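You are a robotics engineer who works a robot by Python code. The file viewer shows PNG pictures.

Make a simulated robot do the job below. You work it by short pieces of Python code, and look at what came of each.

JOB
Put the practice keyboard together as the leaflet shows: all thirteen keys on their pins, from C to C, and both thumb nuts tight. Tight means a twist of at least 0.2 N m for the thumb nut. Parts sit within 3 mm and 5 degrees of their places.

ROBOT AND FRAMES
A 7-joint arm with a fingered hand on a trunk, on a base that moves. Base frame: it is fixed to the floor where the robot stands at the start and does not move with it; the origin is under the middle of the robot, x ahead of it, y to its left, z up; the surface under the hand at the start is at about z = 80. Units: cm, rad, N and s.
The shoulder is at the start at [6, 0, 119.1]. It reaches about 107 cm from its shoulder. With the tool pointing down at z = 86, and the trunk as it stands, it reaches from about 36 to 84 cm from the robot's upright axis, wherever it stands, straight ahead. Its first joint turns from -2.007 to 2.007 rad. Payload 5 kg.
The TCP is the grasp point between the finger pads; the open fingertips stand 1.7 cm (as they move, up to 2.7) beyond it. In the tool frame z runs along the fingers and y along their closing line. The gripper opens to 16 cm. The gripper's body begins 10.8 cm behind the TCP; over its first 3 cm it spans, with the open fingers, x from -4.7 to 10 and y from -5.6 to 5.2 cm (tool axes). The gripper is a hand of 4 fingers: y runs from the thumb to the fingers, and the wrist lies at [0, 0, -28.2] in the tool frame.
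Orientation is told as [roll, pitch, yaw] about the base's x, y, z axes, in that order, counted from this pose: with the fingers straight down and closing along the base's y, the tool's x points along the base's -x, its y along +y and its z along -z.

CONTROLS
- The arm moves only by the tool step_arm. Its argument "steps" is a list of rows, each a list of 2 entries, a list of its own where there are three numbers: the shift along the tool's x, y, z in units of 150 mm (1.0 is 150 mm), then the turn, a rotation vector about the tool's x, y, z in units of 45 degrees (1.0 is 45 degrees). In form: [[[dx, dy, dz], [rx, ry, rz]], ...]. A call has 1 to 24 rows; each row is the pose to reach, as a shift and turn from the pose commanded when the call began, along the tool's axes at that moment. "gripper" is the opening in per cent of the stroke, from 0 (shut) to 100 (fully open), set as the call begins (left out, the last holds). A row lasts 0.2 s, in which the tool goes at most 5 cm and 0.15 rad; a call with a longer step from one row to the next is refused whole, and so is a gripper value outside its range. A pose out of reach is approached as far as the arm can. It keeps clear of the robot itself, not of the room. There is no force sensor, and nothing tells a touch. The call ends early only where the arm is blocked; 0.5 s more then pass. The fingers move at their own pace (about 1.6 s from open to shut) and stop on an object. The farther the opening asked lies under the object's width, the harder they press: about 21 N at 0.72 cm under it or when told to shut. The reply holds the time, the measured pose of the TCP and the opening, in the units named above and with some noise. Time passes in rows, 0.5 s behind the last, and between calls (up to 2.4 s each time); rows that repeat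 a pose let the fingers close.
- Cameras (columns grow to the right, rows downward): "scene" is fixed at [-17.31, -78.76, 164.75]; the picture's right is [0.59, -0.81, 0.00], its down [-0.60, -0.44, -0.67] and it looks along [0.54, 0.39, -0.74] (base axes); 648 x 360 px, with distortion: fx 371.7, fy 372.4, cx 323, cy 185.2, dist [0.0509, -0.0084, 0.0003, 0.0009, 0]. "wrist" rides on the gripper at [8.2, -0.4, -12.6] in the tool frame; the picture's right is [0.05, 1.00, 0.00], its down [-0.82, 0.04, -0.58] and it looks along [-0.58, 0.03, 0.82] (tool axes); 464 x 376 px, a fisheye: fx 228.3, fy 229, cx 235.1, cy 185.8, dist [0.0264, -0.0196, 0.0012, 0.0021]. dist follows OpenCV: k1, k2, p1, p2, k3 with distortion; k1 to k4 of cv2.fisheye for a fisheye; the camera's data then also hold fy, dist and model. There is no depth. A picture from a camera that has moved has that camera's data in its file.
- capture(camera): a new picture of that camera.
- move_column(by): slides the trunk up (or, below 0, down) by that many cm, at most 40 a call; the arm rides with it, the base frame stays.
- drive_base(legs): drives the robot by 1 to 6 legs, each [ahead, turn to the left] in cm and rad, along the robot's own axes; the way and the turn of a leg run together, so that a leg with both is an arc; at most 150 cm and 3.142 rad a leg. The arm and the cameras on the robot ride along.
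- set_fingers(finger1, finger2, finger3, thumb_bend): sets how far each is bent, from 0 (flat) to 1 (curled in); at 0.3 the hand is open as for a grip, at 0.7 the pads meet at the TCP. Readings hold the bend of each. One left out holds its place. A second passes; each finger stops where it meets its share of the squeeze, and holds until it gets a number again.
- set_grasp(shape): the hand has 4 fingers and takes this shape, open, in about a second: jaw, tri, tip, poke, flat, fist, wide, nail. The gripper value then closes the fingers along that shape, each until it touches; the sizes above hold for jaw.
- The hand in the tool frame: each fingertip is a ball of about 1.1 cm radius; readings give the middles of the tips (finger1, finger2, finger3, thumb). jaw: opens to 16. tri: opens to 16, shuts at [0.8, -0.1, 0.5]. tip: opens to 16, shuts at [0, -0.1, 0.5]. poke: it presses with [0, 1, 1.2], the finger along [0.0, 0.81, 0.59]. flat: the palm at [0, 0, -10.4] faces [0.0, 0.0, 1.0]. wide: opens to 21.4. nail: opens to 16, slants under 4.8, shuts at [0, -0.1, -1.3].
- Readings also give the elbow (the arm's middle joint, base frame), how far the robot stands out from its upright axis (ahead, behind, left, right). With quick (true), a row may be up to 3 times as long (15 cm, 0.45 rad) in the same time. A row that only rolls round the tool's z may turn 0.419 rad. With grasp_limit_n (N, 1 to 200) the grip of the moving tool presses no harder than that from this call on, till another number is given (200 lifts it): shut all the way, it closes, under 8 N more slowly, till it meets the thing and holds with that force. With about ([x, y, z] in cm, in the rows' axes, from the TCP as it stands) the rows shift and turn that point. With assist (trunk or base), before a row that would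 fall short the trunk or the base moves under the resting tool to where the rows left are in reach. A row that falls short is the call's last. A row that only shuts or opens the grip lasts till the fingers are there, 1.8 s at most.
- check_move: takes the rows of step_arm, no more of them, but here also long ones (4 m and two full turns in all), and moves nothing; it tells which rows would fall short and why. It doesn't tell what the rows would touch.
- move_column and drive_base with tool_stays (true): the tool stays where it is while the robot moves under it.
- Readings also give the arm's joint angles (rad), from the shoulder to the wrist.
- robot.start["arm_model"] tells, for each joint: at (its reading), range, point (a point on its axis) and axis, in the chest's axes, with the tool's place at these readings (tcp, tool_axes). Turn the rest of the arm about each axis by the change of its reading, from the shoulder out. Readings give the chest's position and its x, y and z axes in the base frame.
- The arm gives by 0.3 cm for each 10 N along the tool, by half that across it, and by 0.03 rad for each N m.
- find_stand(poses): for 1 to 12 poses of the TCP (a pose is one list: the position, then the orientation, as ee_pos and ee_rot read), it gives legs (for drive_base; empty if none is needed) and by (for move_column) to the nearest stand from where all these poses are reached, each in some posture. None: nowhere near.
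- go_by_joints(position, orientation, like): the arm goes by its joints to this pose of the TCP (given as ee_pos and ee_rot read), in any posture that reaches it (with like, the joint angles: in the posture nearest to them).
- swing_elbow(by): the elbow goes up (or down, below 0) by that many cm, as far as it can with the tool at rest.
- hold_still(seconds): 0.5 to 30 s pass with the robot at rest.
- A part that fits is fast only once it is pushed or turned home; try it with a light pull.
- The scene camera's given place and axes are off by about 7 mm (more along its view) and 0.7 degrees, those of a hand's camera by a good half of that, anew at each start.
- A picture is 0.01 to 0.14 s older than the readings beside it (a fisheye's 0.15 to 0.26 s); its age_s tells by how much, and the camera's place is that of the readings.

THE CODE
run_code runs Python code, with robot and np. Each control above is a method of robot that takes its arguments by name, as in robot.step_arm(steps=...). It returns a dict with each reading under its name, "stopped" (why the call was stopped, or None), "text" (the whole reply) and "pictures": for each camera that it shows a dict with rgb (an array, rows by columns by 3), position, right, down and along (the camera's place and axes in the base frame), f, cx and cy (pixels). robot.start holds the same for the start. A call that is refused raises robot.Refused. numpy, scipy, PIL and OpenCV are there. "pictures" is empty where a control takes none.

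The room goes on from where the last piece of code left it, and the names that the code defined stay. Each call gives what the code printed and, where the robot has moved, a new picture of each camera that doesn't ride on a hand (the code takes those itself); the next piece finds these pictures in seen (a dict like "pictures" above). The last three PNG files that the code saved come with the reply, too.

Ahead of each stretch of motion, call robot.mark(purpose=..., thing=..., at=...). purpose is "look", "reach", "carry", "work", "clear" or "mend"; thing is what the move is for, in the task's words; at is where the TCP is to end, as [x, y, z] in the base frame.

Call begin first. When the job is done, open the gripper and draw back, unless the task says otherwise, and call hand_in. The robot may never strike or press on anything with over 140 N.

Request:
begin()

```text
The code runs in /workdir/runs/start0.
time: 0.0
ee_pos: [53.32, -11.64, 107.58]
ee_rot: [-0.001, 0.0, 0.0]
opening: 16.01
shape: jaw
bend: [0.3, 0.3, 0.3, 0.3]
fingertips: [[2.99, 9.04, 0.7], [0.03, 8.98, 0.65], [-2.98, 9.07, 0.7], [-0.02, -9.19, 0.45]]
joint angles: [0.246, 0.272, 0.007, 1.911, -0.307, 1.121, -2.114]
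elbow: [19.81, -3.3, 155.34]
trunk travel left (down, up): [-80.0, 19.0]
robot x, y, heading: [0.01, 0.25, 0.002]
stands out: [59.6, 30.2, 34.5, 34.5]
chest position: [0.05, 0.06, 119.08]
chest axes: [[1.0, 0.0, 0.0], [0.0, 1.0, 0.0], [0.0, 0.0, 1.0]]
at 0 s; pictures: scene
```

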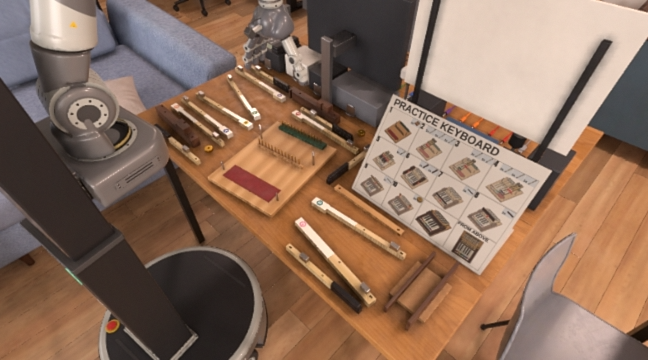

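```python
import cv2, pickle
from PIL import Image
print(robot.start.keys())
print(robot.start['arm_model'])
for k,v in robot.start['pictures'].items():
    print(k,{a:b for a,b in v.items() if a!='rgb'})
r=robot.capture(camera='wrist')
print(r['text'])
w=r['pictures']['wrist']
print({a:b for a,b in w.items() if a!='rgb'})
def save(img,name,s=1,box=None):
    if box is not None:
        img=img[box[1]:box[3],box[0]:box[2]]
    img=np.clip(img,0,255).astype(np.uint8)
    if s!=1: img=cv2.resize(img,None,fx=s,fy=s,interpolation=cv2.INTER_CUBIC)
    Image.fromarray(img).save(name)
save(w['rgb'],'w.png',3)
save(robot.start['pictures']['scene']['rgb'],'s.png',3)
```

```text
dict_keys(['stopped', 'text', 'time', 'ee_pos', 'ee_rot', 'opening', 'shape', 'bend', 'fingertips', 'joint angles', 'elbow', 'trunk travel left (down, up)', 'robot x, y, heading', 'stands out', 'chest position', 'chest axes', 'pictures', 'arm_model'])
{'at': [0.24627, 0.27297, 0.00663, 1.91166, -0.30648, 1.12102, -2.11377], 'range': [[-1.95477, 1.95477], [-0.31416, 2.70526], [-2.56563, 2.56563], [0.03491, 2.56563], [-2.86234, 2.86234], [-2.86234, 2.86234], [-3.00197, 3.00197]], 'point': [[5.99, 0.0, -9.99], [5.99, 0.0, 0.01], [9.03, -0.77, 11.18], [19.81, -3.45, 36.2], [32.01, -6.43, 32.18], [53.24, -11.59, 16.79], [53.24, -11.6, 9.79]], 'axis': [[0.0, 0.0, -1.0], [0.2438, 0.9698, 0.0], [0.2614, -0.0657, 0.963], [0.2377, 0.9713, 0.0018], [0.7943, -0.1933, -0.576], [0.4474, 0.7414, -0.5002], [0.0001, -0.0002, -1.0]], 'slides': [False, False, False, False, False, False, False], 'tcp': [53.25, -11.6, -11.39], 'tool_axes': [[-1.0, -0.0001, -0.0001], [-0.0001, 1.0, -0.0002], [0.0001, -0.0002, -1.0]]}
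scene {'position': array([-17.31, -78.76, 164.75]), 'right': array([ 0.5908, -0.8068,  0.    ]), 'down': array([-0.601 , -0.4401, -0.6672]), 'along': array([ 0.5383,  0.3942, -0.7449]), 'f': 371.7, 'cx': 323.0, 'cy': 185.2, 'fy': 372.4, 'dist': array([ 0.0509, -0.0084,  0.0003,  0.0009,  0.    ]), 'model': 'radial', 'age_s': 0.102}
wrist {'position': array([ 45.21, -12.05, 120.1 ]), 'right': array([-0.0516,  0.9987,  0.0011]), 'down': array([0.8149, 0.0416, 0.5781]), 'along': array([ 0.5772,  0.0308, -0.816 ]), 'f': 228.3, 'cx': 235.1, 'cy': 185.8, 'fy': 229.0, 'dist': array([ 0.0264, -0.0196,  0.0012,  0.0021]), 'model': 'fisheye', 'age_s': 0.181}
taken
{'position': array([ 45.21, -12.05, 120.1 ]), 'right': array([-0.0516,  0.9987,  0.0011]), 'down': array([0.8149, 0.0416, 0.5781]), 'along': array([ 0.5772,  0.0308, -0.816 ]), 'f': 228.3, 'cx': 235.1, 'cy': 185.8, 'fy': 229.0, 'dist': array([ 0.0264, -0.0196,  0.0012,  0.0021]), 'model': 'fisheye', 'age_s': 0.181}
at 0 s; pictures: w.png, s.png
```

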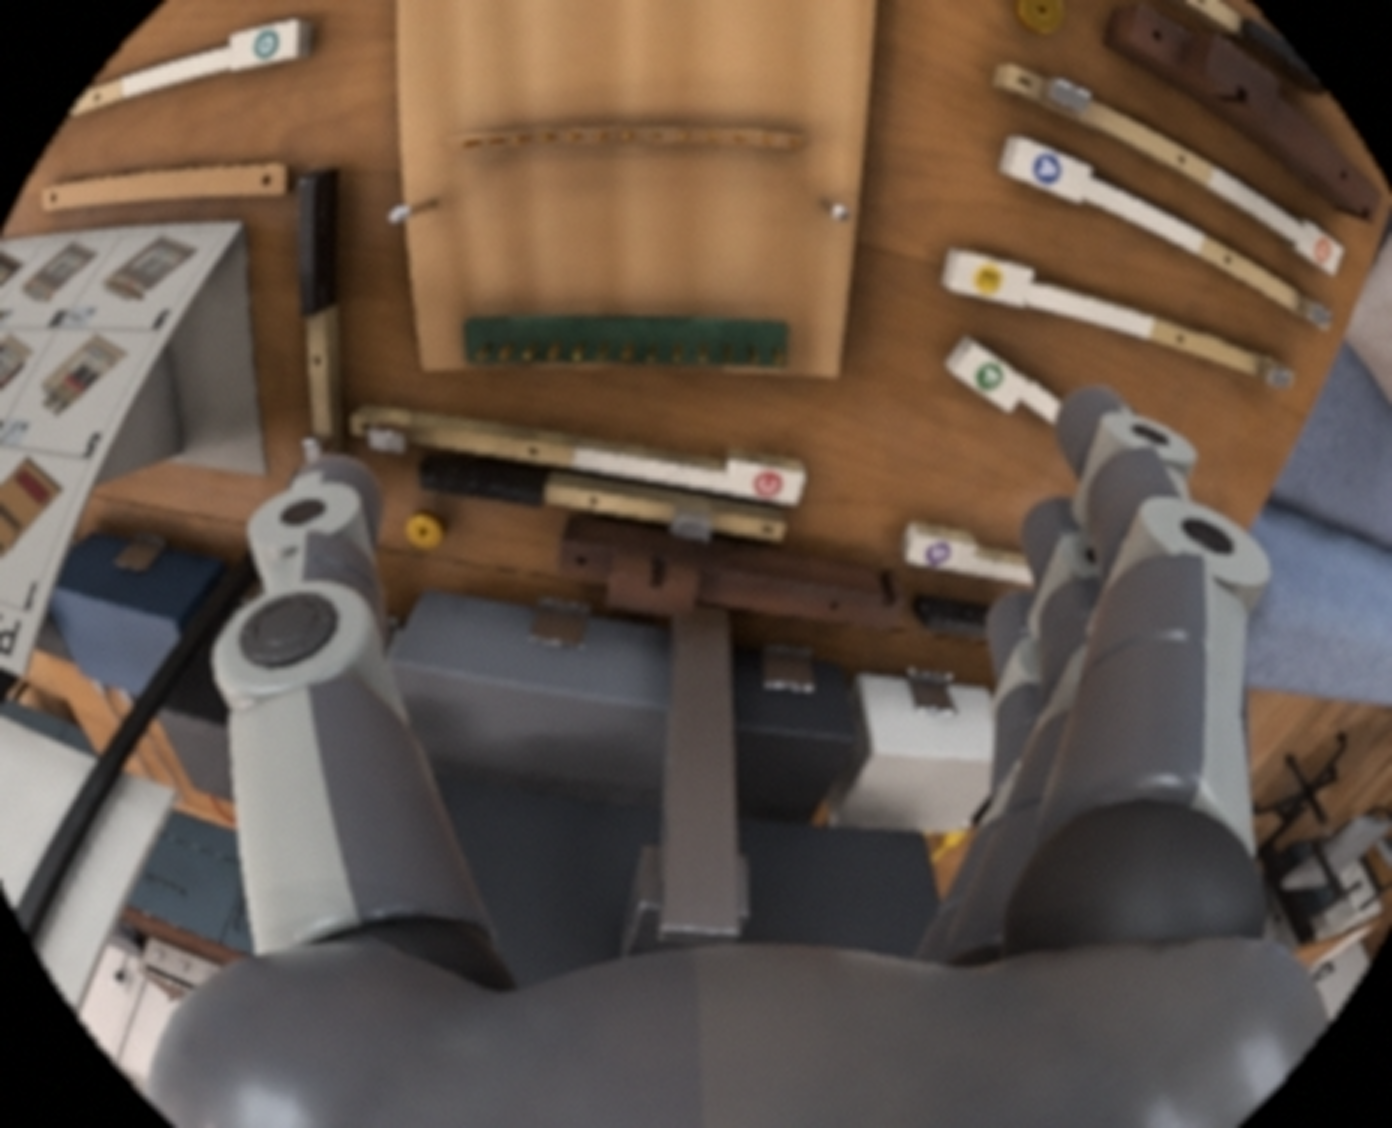

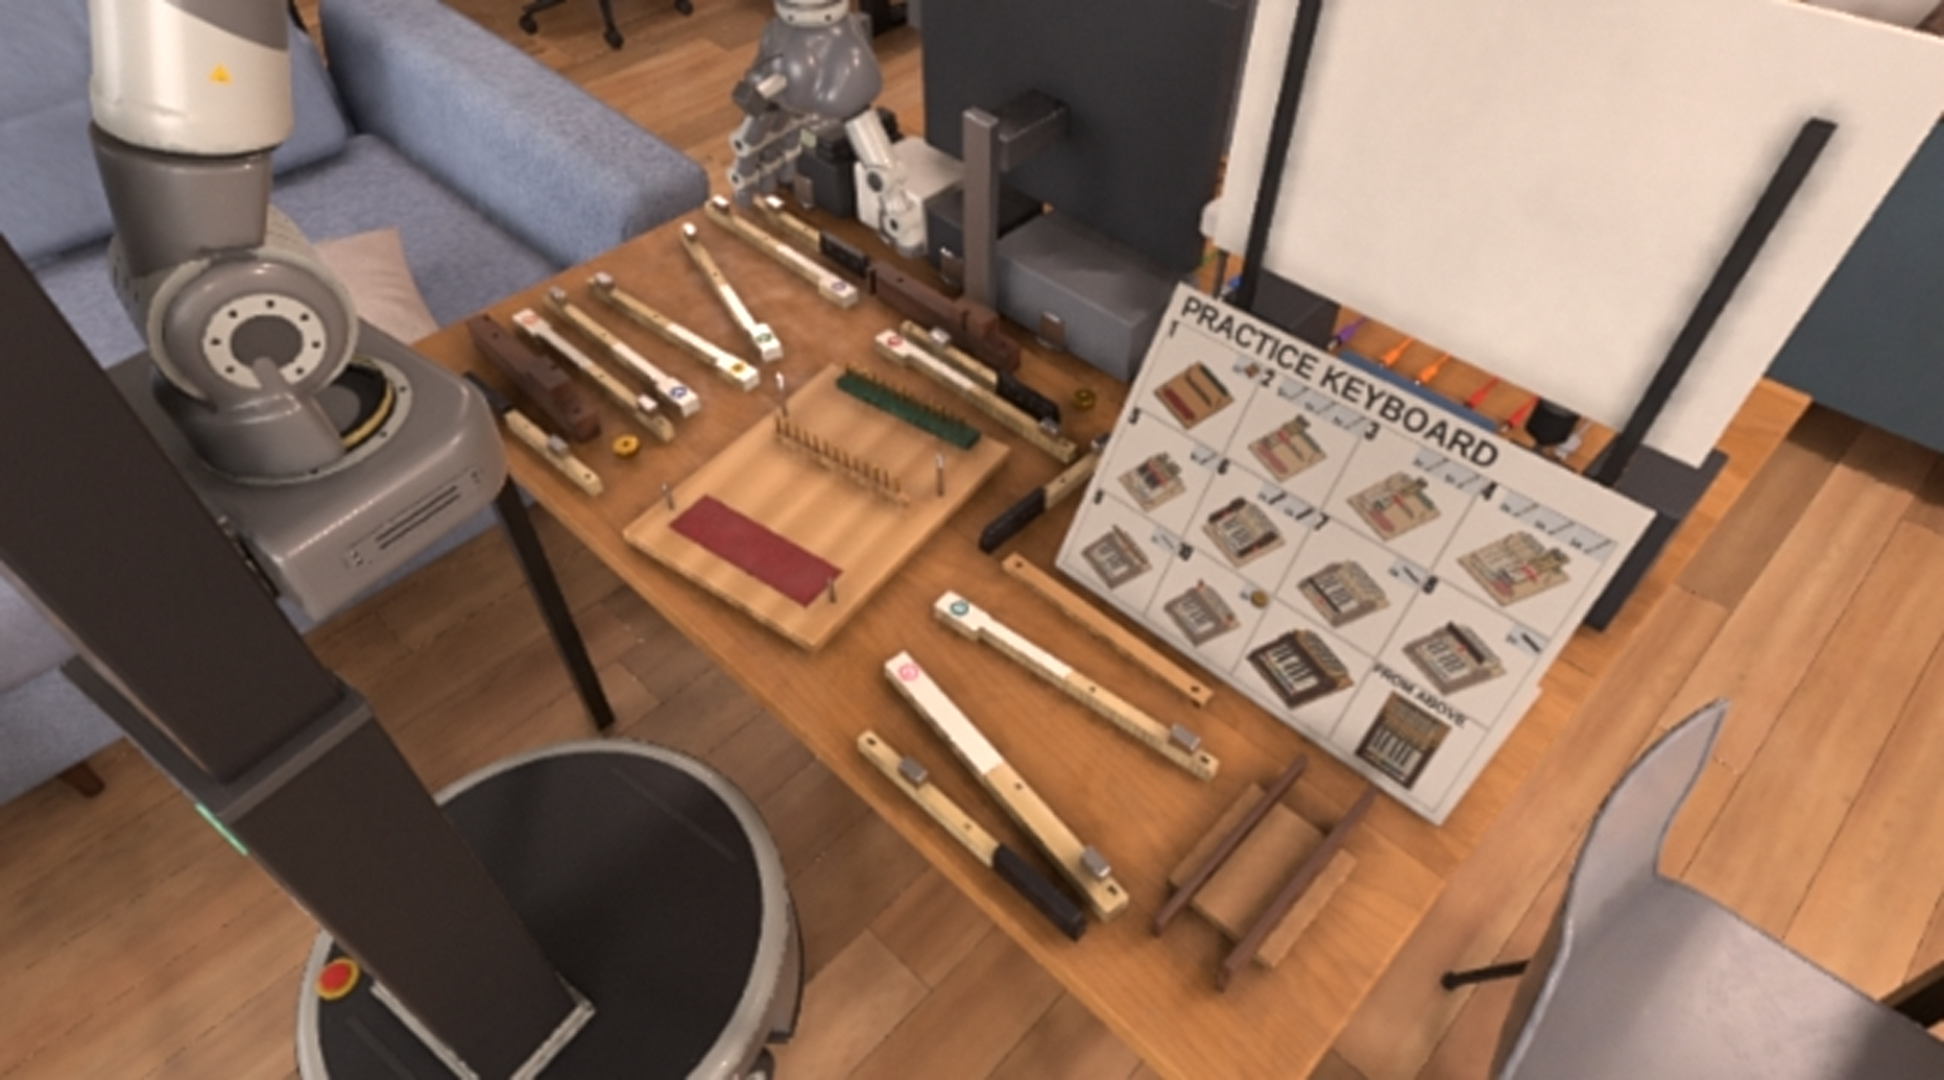

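```python
def cap(cam,n=8):
    ims=[];
    for i in range(n):
        r=robot.capture(camera=cam); p=r['pictures'][cam]; ims.append(p['rgb'].astype(np.float32))
    p=dict(p); p['rgb']=np.mean(ims,0); p['std']=np.std(ims,0).mean()
    return p
S0=cap('scene',16); W0=cap('wrist',16)
print(S0['std'],W0['std'], S0['position'],W0['position'])
src=np.float32([[393.5,94.5],[551,170],[480,275],[352.5,188]])
dst=np.float32([[0,0],[1600,0],[1600,1200],[0,1200]])
H=cv2.getPerspectiveTransform(src,dst)
L=cv2.warpPerspective(S0['rgb'],H,(1600,1200),flags=cv2.INTER_LANCZOS4)
save(L,'leaf.png')
save(S0['rgb'],'s1.png',7,(130,50,380,230))
save(S0['rgb'],'s2.png',8,(270,150,490,340))
```

```text
0.7941301 6.6777377 [-17.31 -78.76 164.75] [ 45.21 -12.05 120.1 ]
at 0 s; pictures: leaf.png, s1.png, s2.png
```

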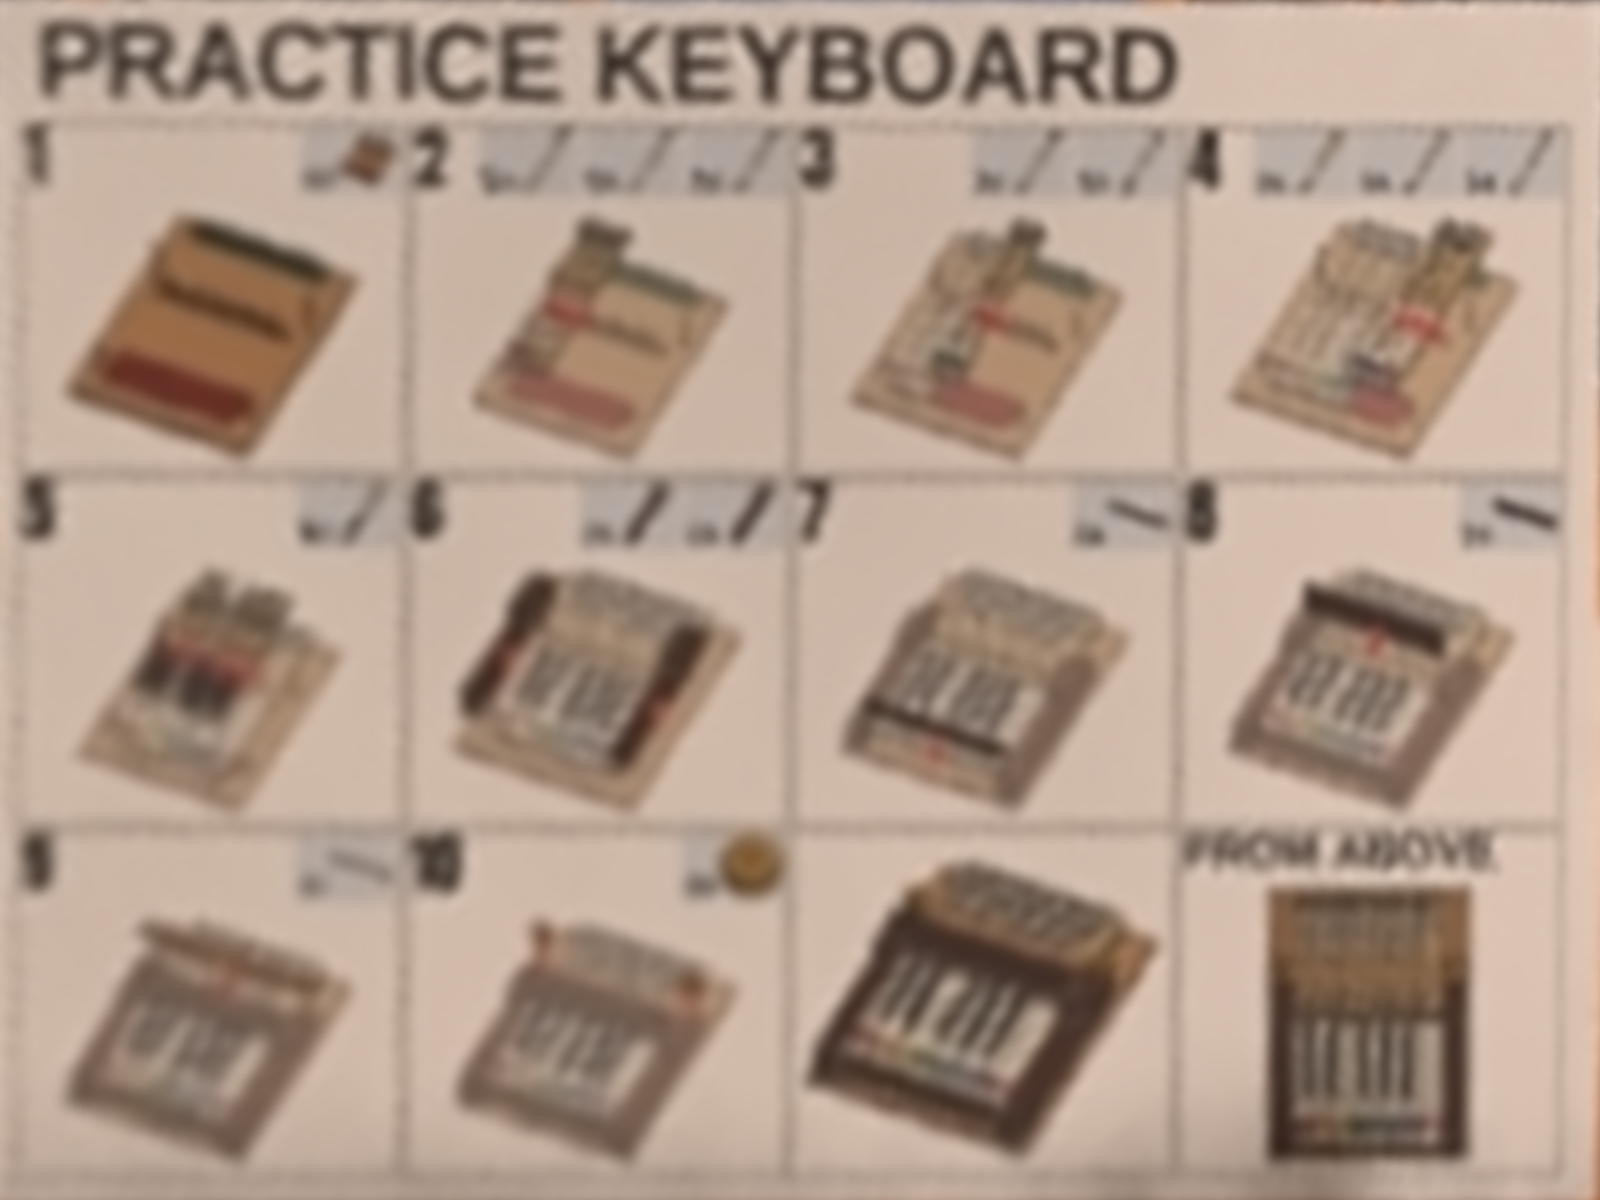

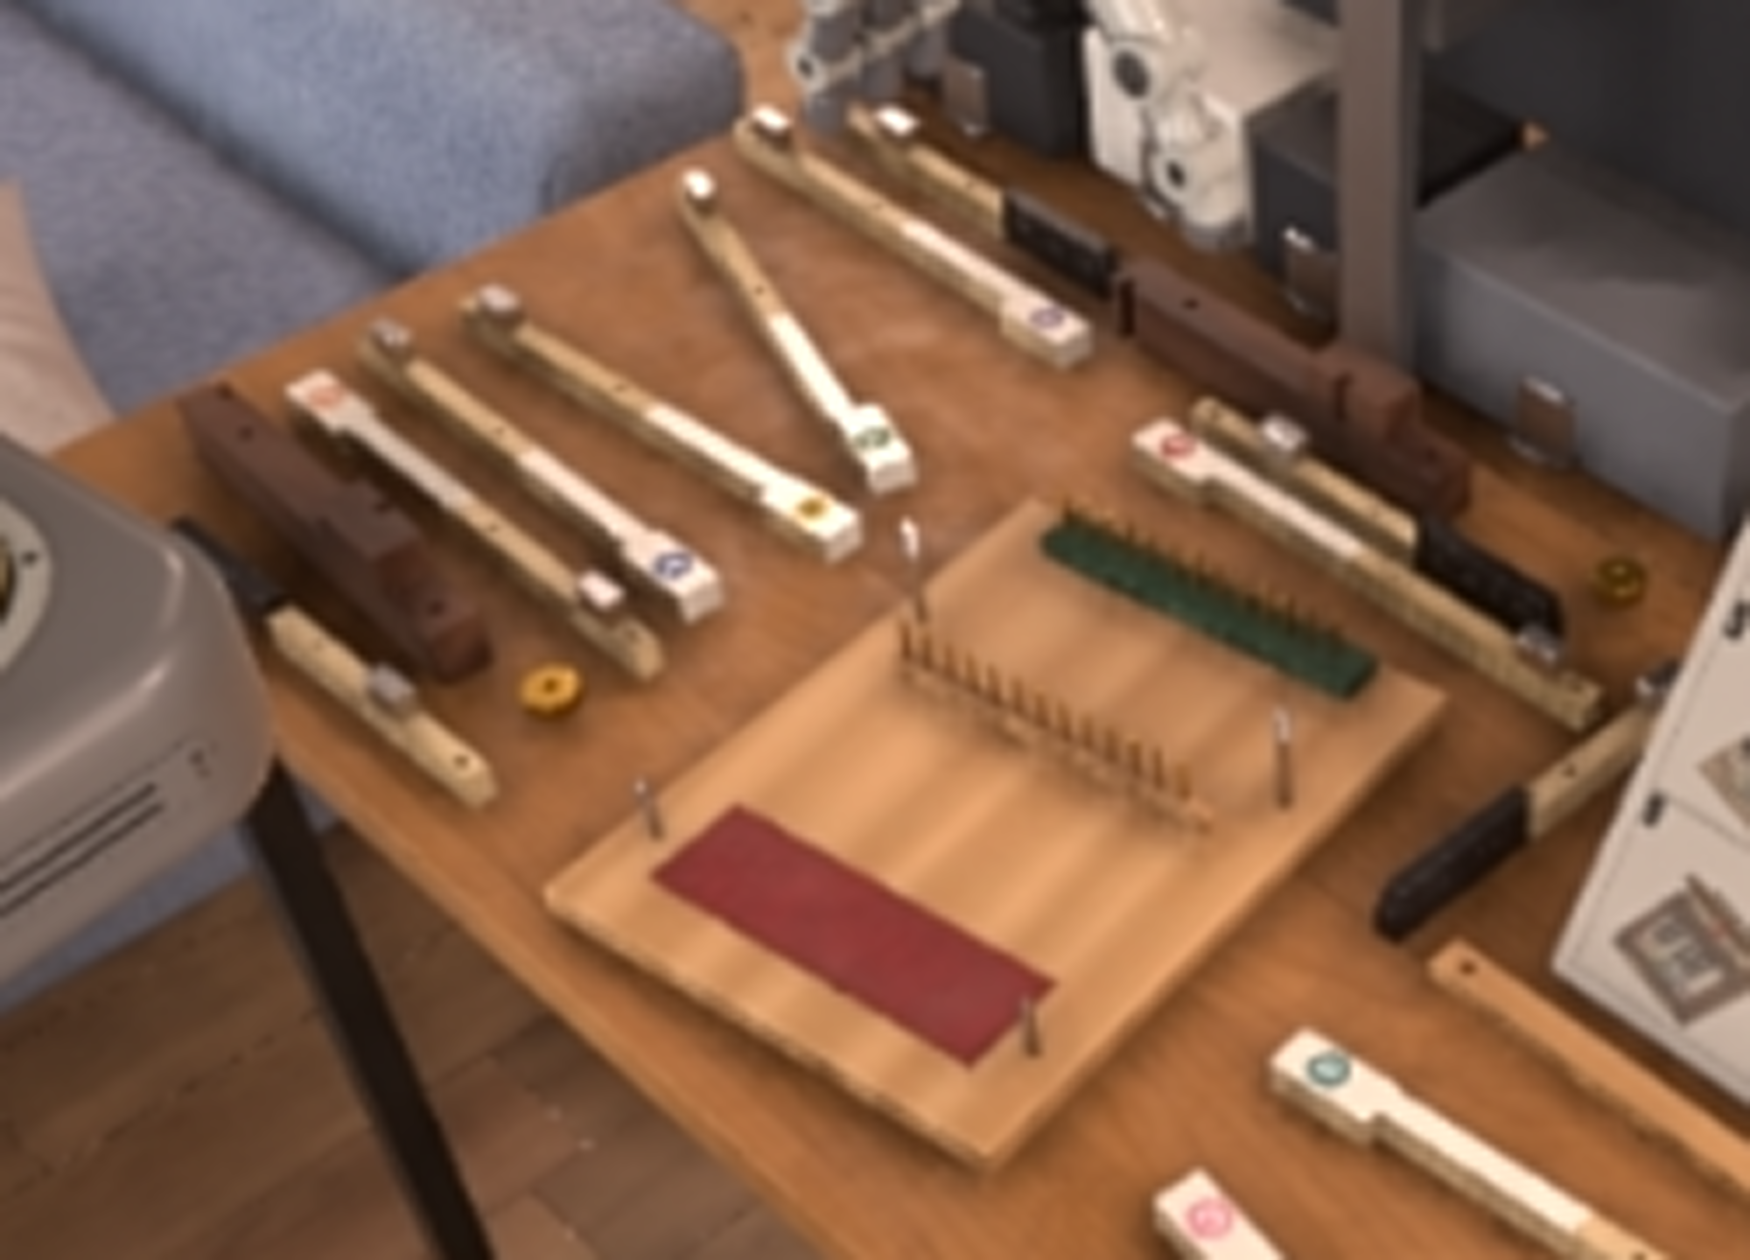

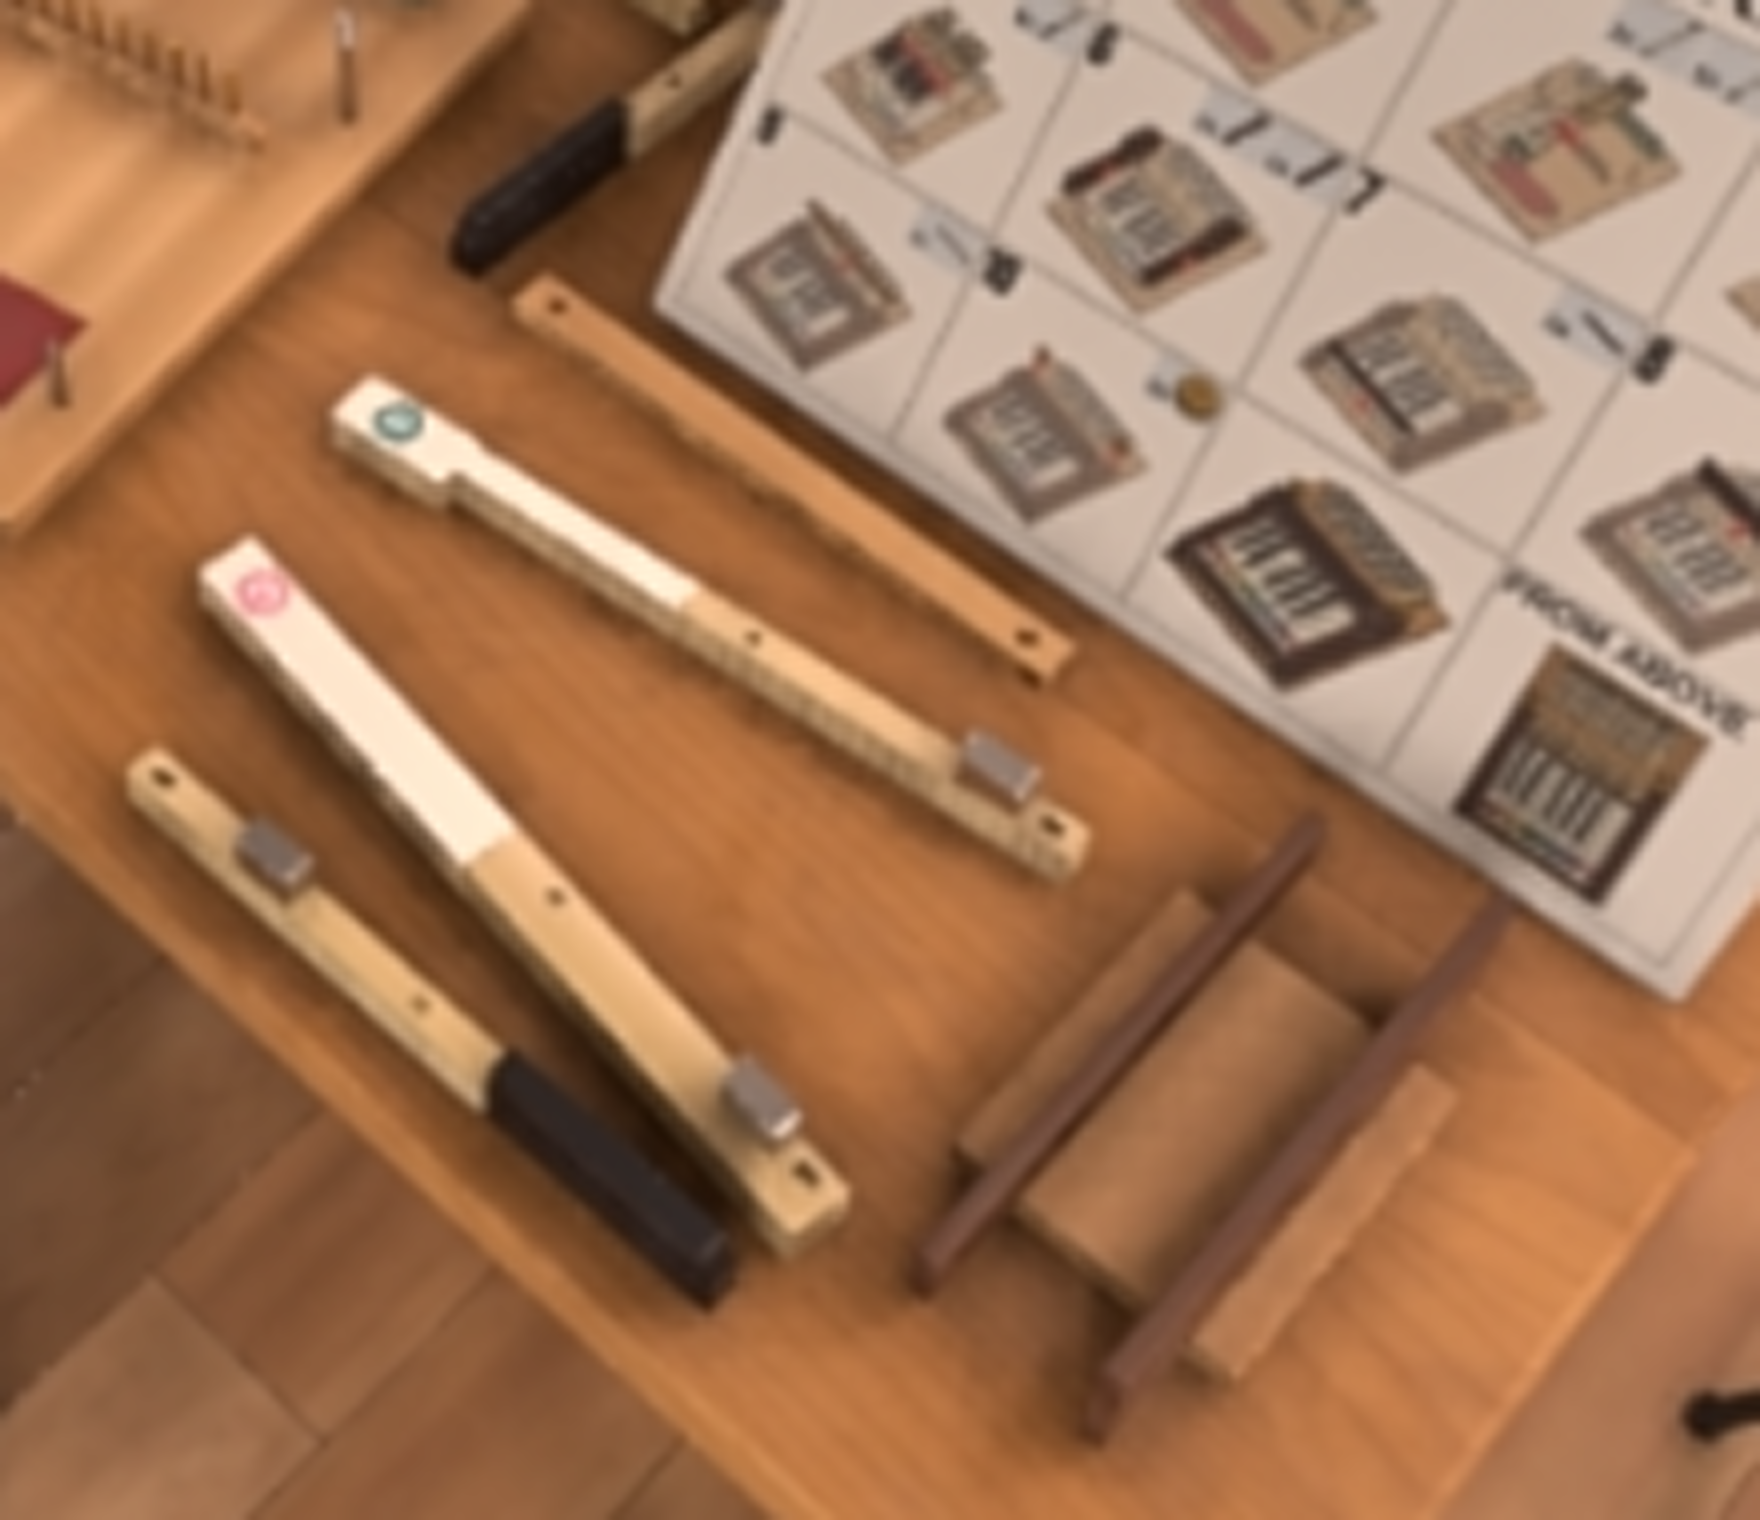

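```python
from scipy.spatial.transform import Rotation as Rot
def camR(c):
    R=np.stack([c['right'],c['down'],c['along']],1).astype(float)
    u,s,vt=np.linalg.svd(R); return u@vt
def proj(c,P):
    P=np.asarray(P,float); sh=P.shape[:-1]
    q=(P.reshape(-1,3)-c['position'])@camR(c)
    d=c['dist']
    if c['model']=='fisheye':
        r=np.hypot(q[:,0],q[:,1])+1e-12; th=np.arctan2(r,q[:,2]); t2=th*th
        td=th*(1+d[0]*t2+d[1]*t2**2+d[2]*t2**3+d[3]*t2**4)
        x=q[:,0]/r*td; y=q[:,1]/r*td
    else:
        a=q[:,0]/q[:,2]; b=q[:,1]/q[:,2]; r2=a*a+b*b
        k=1+d[0]*r2+d[1]*r2**2+d[4]*r2**3
        x=a*k+2*d[2]*a*b+d[3]*(r2+2*a*a); y=b*k+d[2]*(r2+2*b*b)+2*d[3]*a*b
    return np.stack([c['f']*x+c['cx'],c['fy']*y+c['cy']],-1).reshape(sh+(2,))
def ray(c,uv):
    uv=np.asarray(uv,float); sh=uv.shape[:-1]; uv=uv.reshape(-1,2)
    x=(uv[:,0]-c['cx'])/c['f']; y=(uv[:,1]-c['cy'])/c['fy']; d=c['dist']
    if c['model']=='fisheye':
        td=np.hypot(x,y)+1e-12; th=td.copy()
        for i in range(20):
            t2=th*th; th=td/(1+d[0]*t2+d[1]*t2**2+d[2]*t2**3+d[3]*t2**4)
        q=np.stack([x/td*np.sin(th),y/td*np.sin(th),np.cos(th)],-1)
    else:
        a=x.copy(); b=y.copy()
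        for i in range(20):
            r2=a*a+b*b; k=1+d[0]*r2+d[1]*r2**2+d[4]*r2**3
            a,b=(x-2*d[2]*a*b-d[3]*(r2+2*a*a))/k,(y-d[2]*(r2+2*b*b)-2*d[3]*a*b)/k
        q=np.stack([a,b,np.ones_like(a)],-1); q/=np.linalg.norm(q,axis=1)[:,None]
    return (q@camR(c).T).reshape(sh+(3,))
def onz(c,uv,z):
    d=ray(c,uv); t=(z-c['position'][2])/d[...,2]
    return c['position']+d*t[...,None]
def tri(obs):
    A=np.zeros((3,3)); b=np.zeros(3); L=[]
    for c,uv in obs:
        d=ray(c,uv); M=np.eye(3)-np.outer(d,d); A+=M; b+=M@c['position']; L.append((M,c['position']))
    p=np.linalg.solve(A,b)
    return p,[round(float(np.linalg.norm(M@(p-o))),3) for M,o in L]
def ortho(c,z,xr,yr,s=20,grid=5,gain=1):
    # picture: up=+x, left=+y
    xs=xr[1]-(np.arange(int((xr[1]-xr[0])*s)))/s; ys=yr[1]-(np.arange(int((yr[1]-yr[0])*s)))/s
    X,Y=np.meshgrid(xs,ys,indexing='ij')
    uv=proj(c,np.stack([X,Y,np.full_like(X,z)],-1)).astype(np.float32)
    im=cv2.remap(c['rgb'].astype(np.float32),uv[...,0],uv[...,1],cv2.INTER_CUBIC)*gain
    im=np.clip(im,0,255).astype(np.uint8).copy()
    if grid:
        for x in np.arange(np.ceil(xr[0]/grid)*grid,xr[1],grid):
            v=int(round((xr[1]-x)*s)); cv2.putText(im,'%g'%x,(2,v+4),0,0.45,(0,255,255),1)
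            for y in np.arange(np.ceil(yr[0]/grid)*grid,yr[1],grid):
                u=int(round((yr[1]-y)*s)); cv2.drawMarker(im,(u,v),(0,255,255),cv2.MARKER_CROSS,5,1)
        for y in np.arange(np.ceil(yr[0]/grid)*grid,yr[1],grid):
            u=int(round((yr[1]-y)*s)); cv2.putText(im,'%g'%y,(u-10,12),0,0.45,(0,255,255),1)
    return im
save(ortho(S0,81.7,(15,85),(-80,50),14),'o1.png')
save(ortho(W0,81.7,(15,85),(-80,50),14),'o2.png')
save(W0['rgb'],'w.png',4,(0,0,464,240))
```

```text
at 0 s; pictures: o1.png, o2.png, w.png
```

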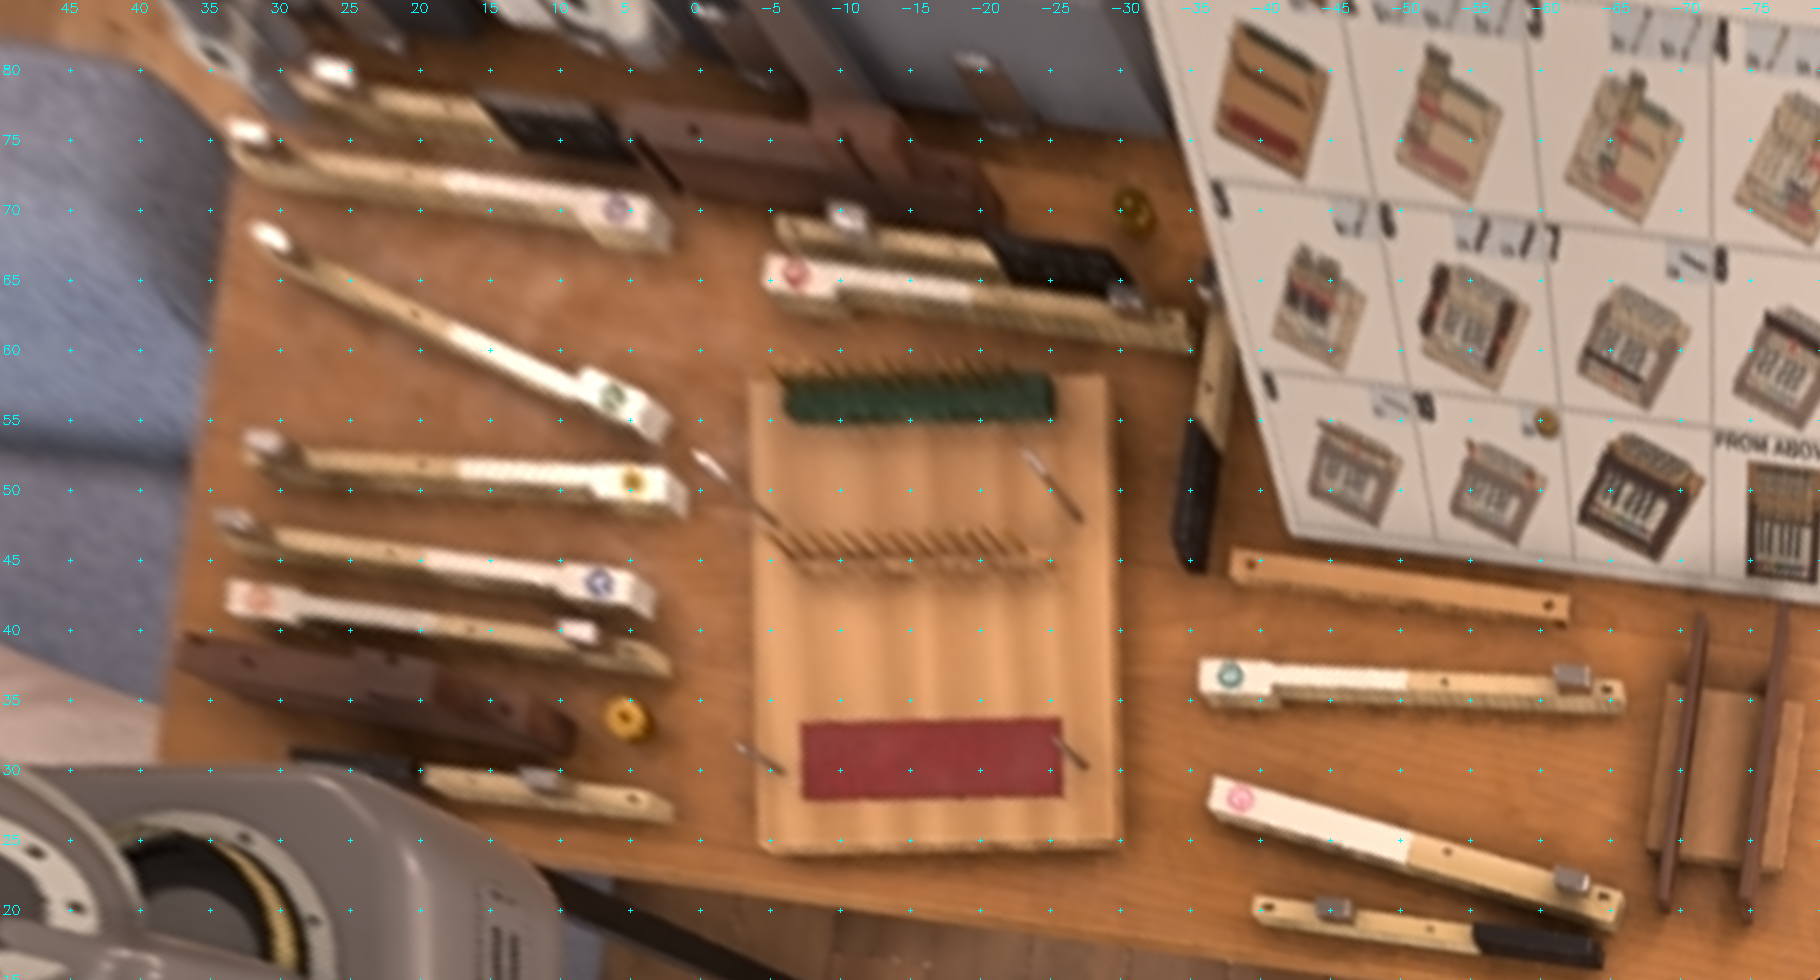

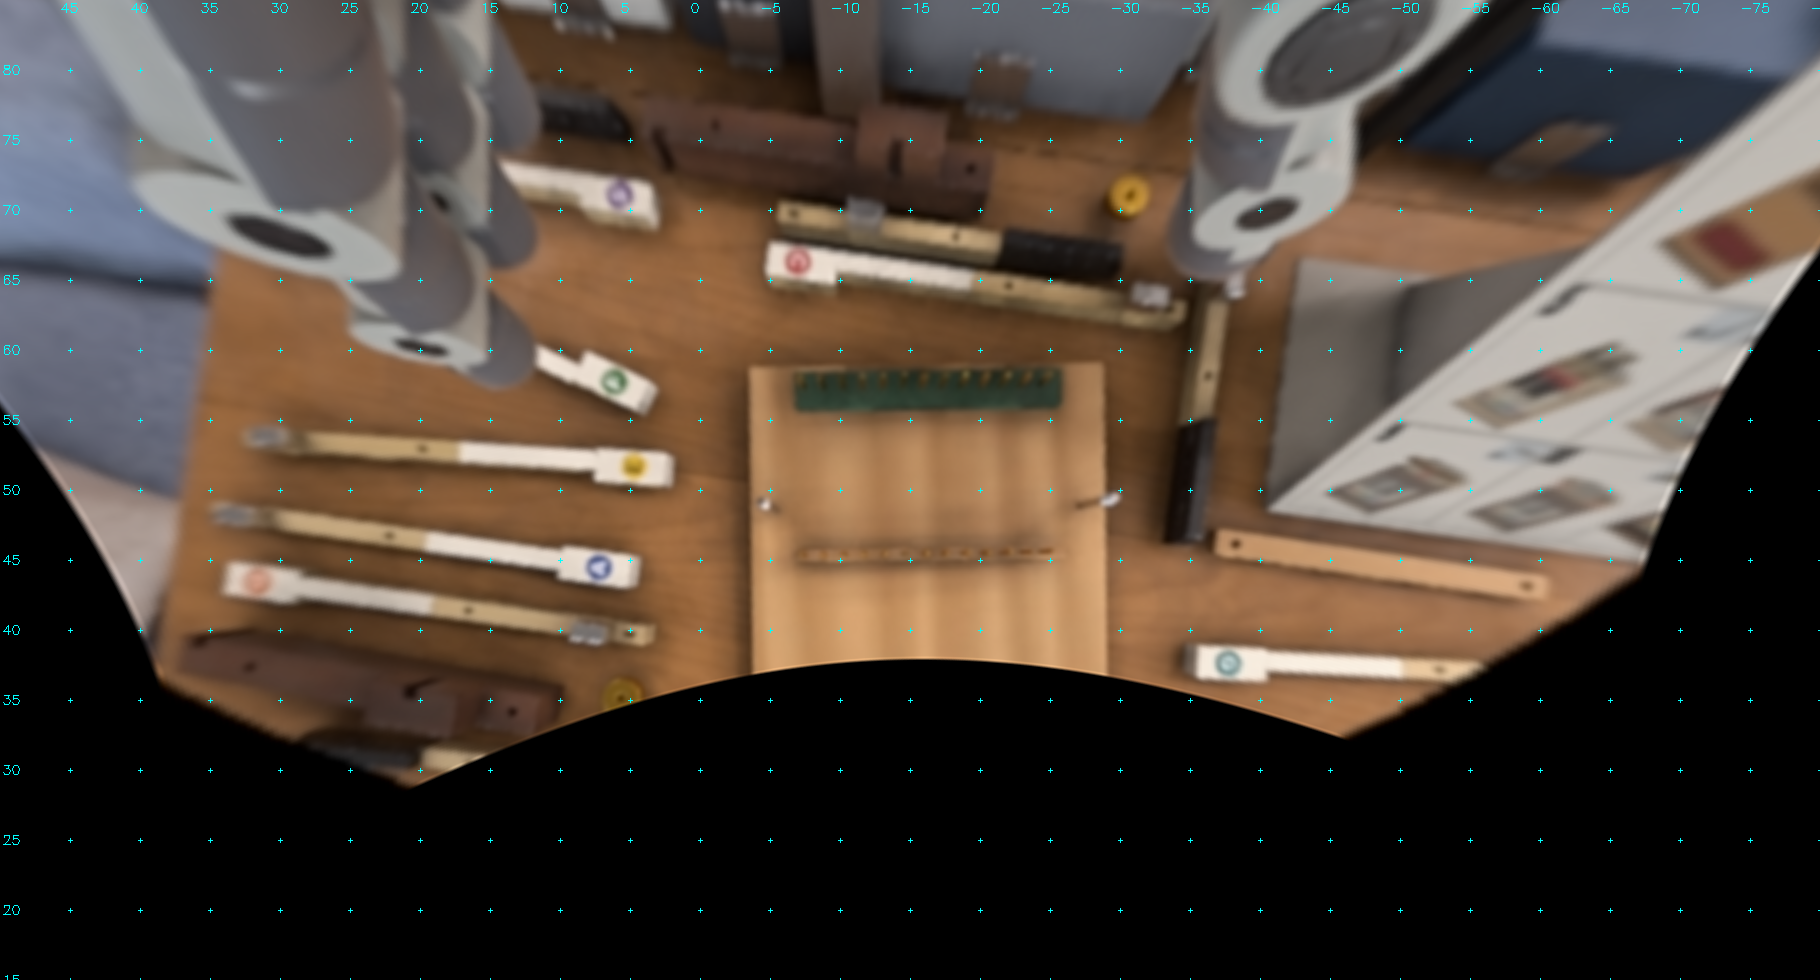

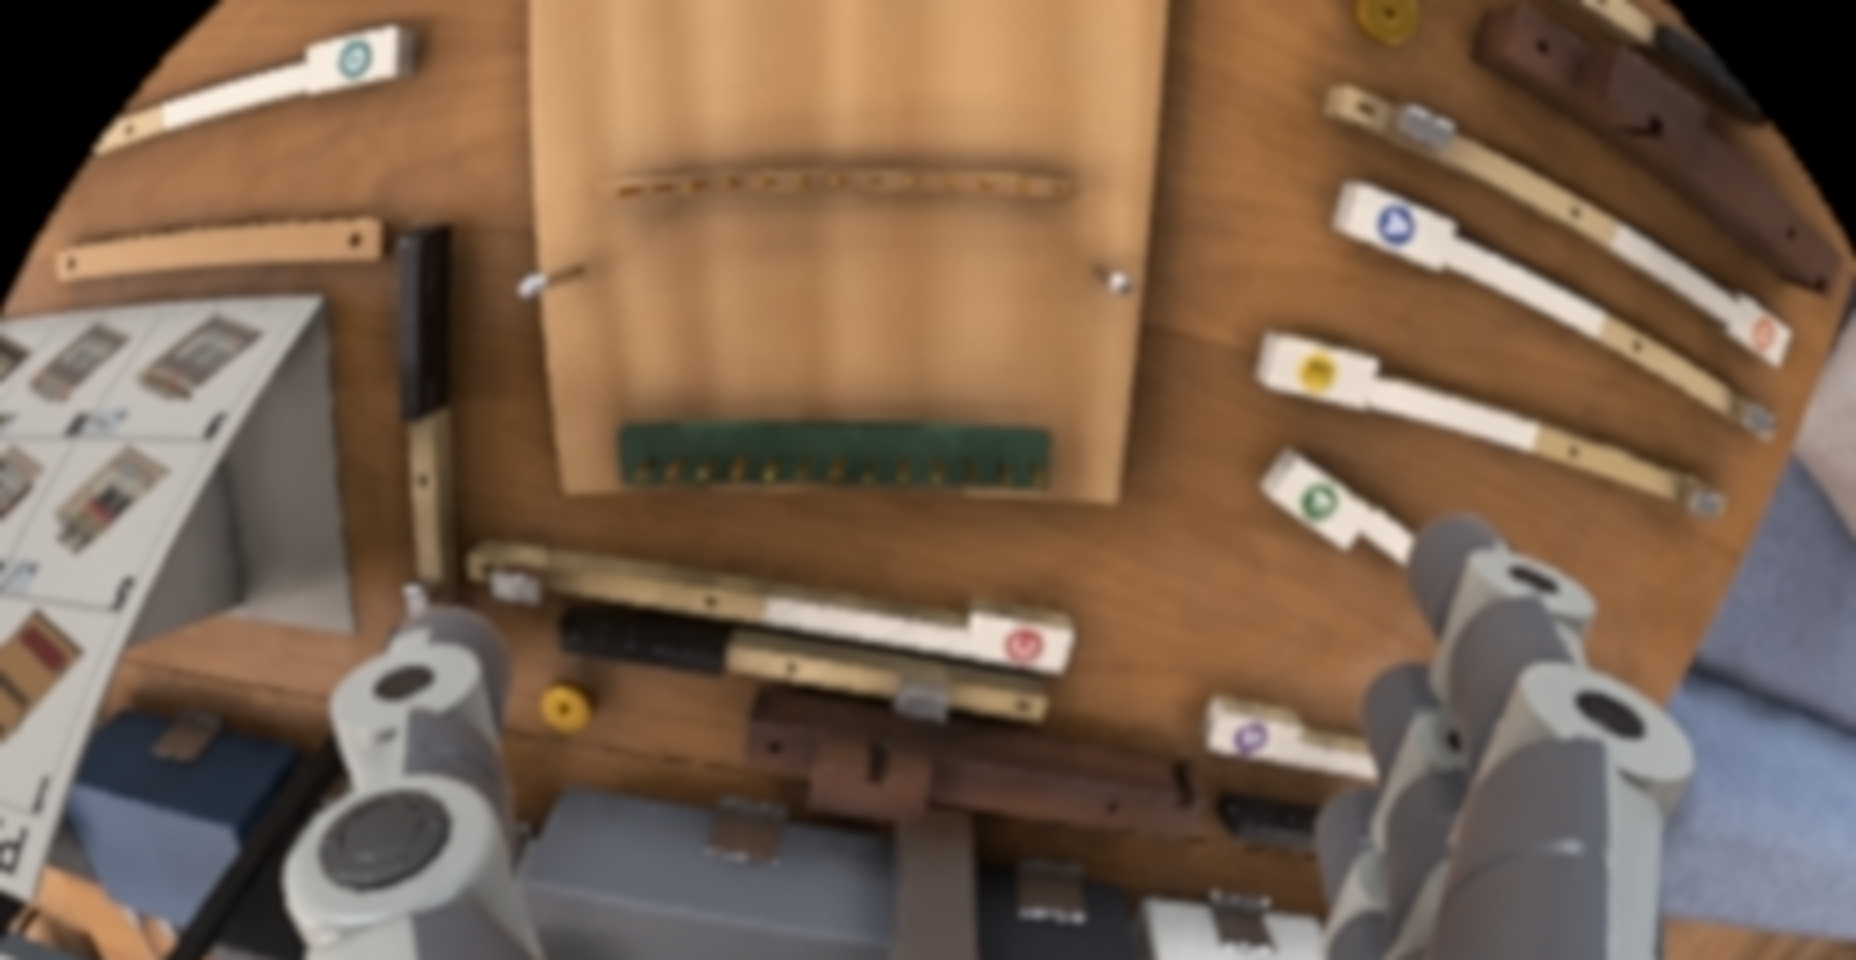

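```python
AM=robot.start['arm_model']
q0=np.array(AM['at']); PT=np.array(AM['point']); AX=np.array(AM['axis']); AX/=np.linalg.norm(AX,axis=1)[:,None]
RNG=np.array(AM['range']); T0=np.eye(4); T0[:3,:3]=np.array(AM['tool_axes']).T; T0[:3,3]=AM['tcp']
R0=np.diag([-1.,1,-1])
def rpy2R(r): return Rot.from_euler('xyz',r).as_matrix()@R0
def R2rpy(R): return Rot.from_matrix(R@R0.T).as_euler('xyz')
def fk(q,chest=(0.05,0.06,119.08),allp=False):
    T=np.eye(4); pts=[]
    for i in range(7):
        pts.append(T[:3,:3]@PT[i]+T[:3,3]+chest)
        R=Rot.from_rotvec(AX[i]*(q[i]-q0[i])).as_matrix(); M=np.eye(4); M[:3,:3]=R; M[:3,3]=PT[i]-R@PT[i]; T=T@M
    T=T@T0; T[:3,3]+=chest
    return (T,np.array(pts)) if allp else T
from scipy.optimize import least_squares
def ik(p,R,qs,chest=(0.05,0.06,119.08),w3=0.05,q3=0,free7=True):
    def f(q):
        T=fk(q,chest); return np.r_[(T[:3,3]-p)*0.1,Rot.from_matrix(T[:3,:3]@R.T).as_rotvec()*3,w3*(q[2]-q3)]
    lo=RNG[:,0].copy(); hi=RNG[:,1].copy()
    if free7: lo[6]=-9; hi[6]=9
    s=least_squares(f,np.clip(qs,lo+1e-3,hi-1e-3),bounds=(lo,hi)); return s.x,np.linalg.norm(s.fun[:6])
spots={'place':(48,-16,-180),'C':(64,-25,-275),'D':(41,13,-276),'E':(53,23,-93),'F':(64,23,-115),'G':(37,-56,-272),'A':(47,25,-97),'B':(73,24,-96),'C2':(23,-56,-285),'K1':(68,-20,-96),'K2':(56,-36,-185),'K3':(18,-54,-97),'K4':(30,17,-277),'K5':(76,15,-97),'slip':(26,-16.5,-90),'slip2':(26,-16.5,-270),'hold':(30,-75,-183),'nut':(35,5,-180)}
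for dz in (0,18):
  print('trunk',dz)
  for k,(x,y,yw) in spots.items():
    qs=q0.copy(); qs[0]=-np.arctan2(y,x-6); qs[6]=q0[6]-np.radians(yw)+0.246-qs[0]
    q,e=ik(np.array([x,y,83.]),rpy2R([0,0,np.radians(yw)]),qs,(0.05,0.06,119.08+dz))
    fs=robot.find_stand(poses=[[x,y,83,0,0,float(np.radians((yw+180)%360-180))]]) if dz==0 else None
    print(k,np.round(q,2),round(e,3), fs and fs['text'][:150])
```

```text
trunk 0
place [ 0.37  0.68  0.    2.1  -0.1   0.41  1.1 ] 0.0 legs: []
by: 0.0
C [ 0.41  0.96 -0.    1.45 -0.22  0.85  2.6 ] 0.0 legs: []
by: 0.0
D [-0.35  0.6   0.    2.33 -0.06  0.25  3.54] 0.0 legs: []
by: 0.0
E [-0.45  0.78 -0.    1.86 -0.15  0.58  0.36] 0.0 legs: []
by: 0.0
F [-0.38  0.95 -0.    1.48 -0.22  0.83  0.6 ] 0.0 legs: []
by: 0.0
G [ 1.07  0.98 -0.    1.41 -0.23  0.87  1.88] 0.0 legs: [[7.5, 0.0]]
by: 0.0
A [-0.55  0.72  0.    2.01 -0.12  0.48  0.55] 0.0 legs: []
by: 0.0
B [-0.34  1.15 -0.    1.04 -0.3   1.1   0.15] 0.0 legs: [[0.0, 0.785], [10.61, 0.0], [0.0, -0.785]]
by: 0.0
C2 [ 1.28  0.88 -0.    1.64 -0.19  0.73  1.94] 0.0 legs: []
by: 0.0
K1 [ 0.31  1.01 -0.    1.36 -0.24  0.9  -0.45] 0.0 legs: [[7.5, 0.0]]
by: 0.0
K2 [ 0.62  0.93 -0.    1.51 -0.21  0.81  0.82] 0.0 legs: []
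by: 0.0
K3 [ 1.35  0.83 -0.    1.76 -0.17  0.65 -1.4 ] 0.0 legs: []
by: 0.0
K4 [-0.62  0.54  0.    2.55 -0.01  0.06  3.86] 0.0 legs: []
by: 0.0
K5 [-0.21  1.17 -0.    1.02 -0.3   1.12  0.03] 0.0 legs: [[15.0, 0.0]]
by: 0.0
slip [ 0.55  0.56 -0.14  2.57  0.83  0.12 -1.55] 0.196 legs: []
by: 10.0
slip2 [ 0.55  0.56 -0.14  2.57  0.82  0.12  1.59] 0.194 legs: []
by: 10.0
hold [ 1.26  1.57 -0.    0.2  -0.48  1.62 -0.12] 0.058 legs: [[0.0, -1.107], [16.77, 0.0], [0.0, 1.107]]
by: 0.0
nut [-0.17  0.54  0.    2.55 -0.01  0.06  1.72] 0.0 legs: []
by: 0.0
trunk 18
place [ 0.37  1.14 -0.    1.9  -0.03  0.13  1.17] 0.0 None
C [ 0.41  1.34 -0.    1.23 -0.17  0.66  2.65] 0.0 None
D [-0.35  1.11  0.    2.11  0.02 -0.09  3.63] 0.0 None
E [-0.45  1.19 -0.    1.67 -0.08  0.33  0.42] 0.0 None
F [-0.38  1.32 -0.    1.27 -0.16  0.64  0.65] 0.0 None
G [ 1.07  1.36 -0.    1.19 -0.18  0.69  1.93] 0.0 None
A [-0.55  1.15 -0.    1.81 -0.05  0.21  0.62] 0.0 None
B [-0.34  1.55 -0.    0.73 -0.27  1.    0.18] 0.0 None
C2 [ 1.28  1.27 -0.    1.43 -0.13  0.52  2.  ] 0.0 None
K1 [ 0.31  1.38 -0.    1.13 -0.19  0.73 -0.4 ] 0.0 None
K2 [ 0.62  1.31 -0.    1.3  -0.16  0.61  0.88] 0.0 None
K3 [ 1.35  1.22 -0.    1.56 -0.11  0.42 -1.34] 0.0 None
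K4 [-0.62  1.13 -0.    2.3   0.08 -0.33  3.96] 0.0 None
K5 [-0.21  1.57 -0.    0.69 -0.28  1.03  0.06] 0.0 None
slip [ 0.69  1.15 -0.    2.37  0.11 -0.44 -0.58] 0.0 None
slip2 [ 0.69  1.15 -0.    2.37  0.11 -0.44  2.56] 0.0 None
hold [ 1.26  1.8  -0.01  0.2  -0.34  1.26  0.01] 0.341 None
nut [-0.17  1.13 -0.    2.3   0.08 -0.33  1.82] 0.0 None
at 0 s; pictures: scene
```

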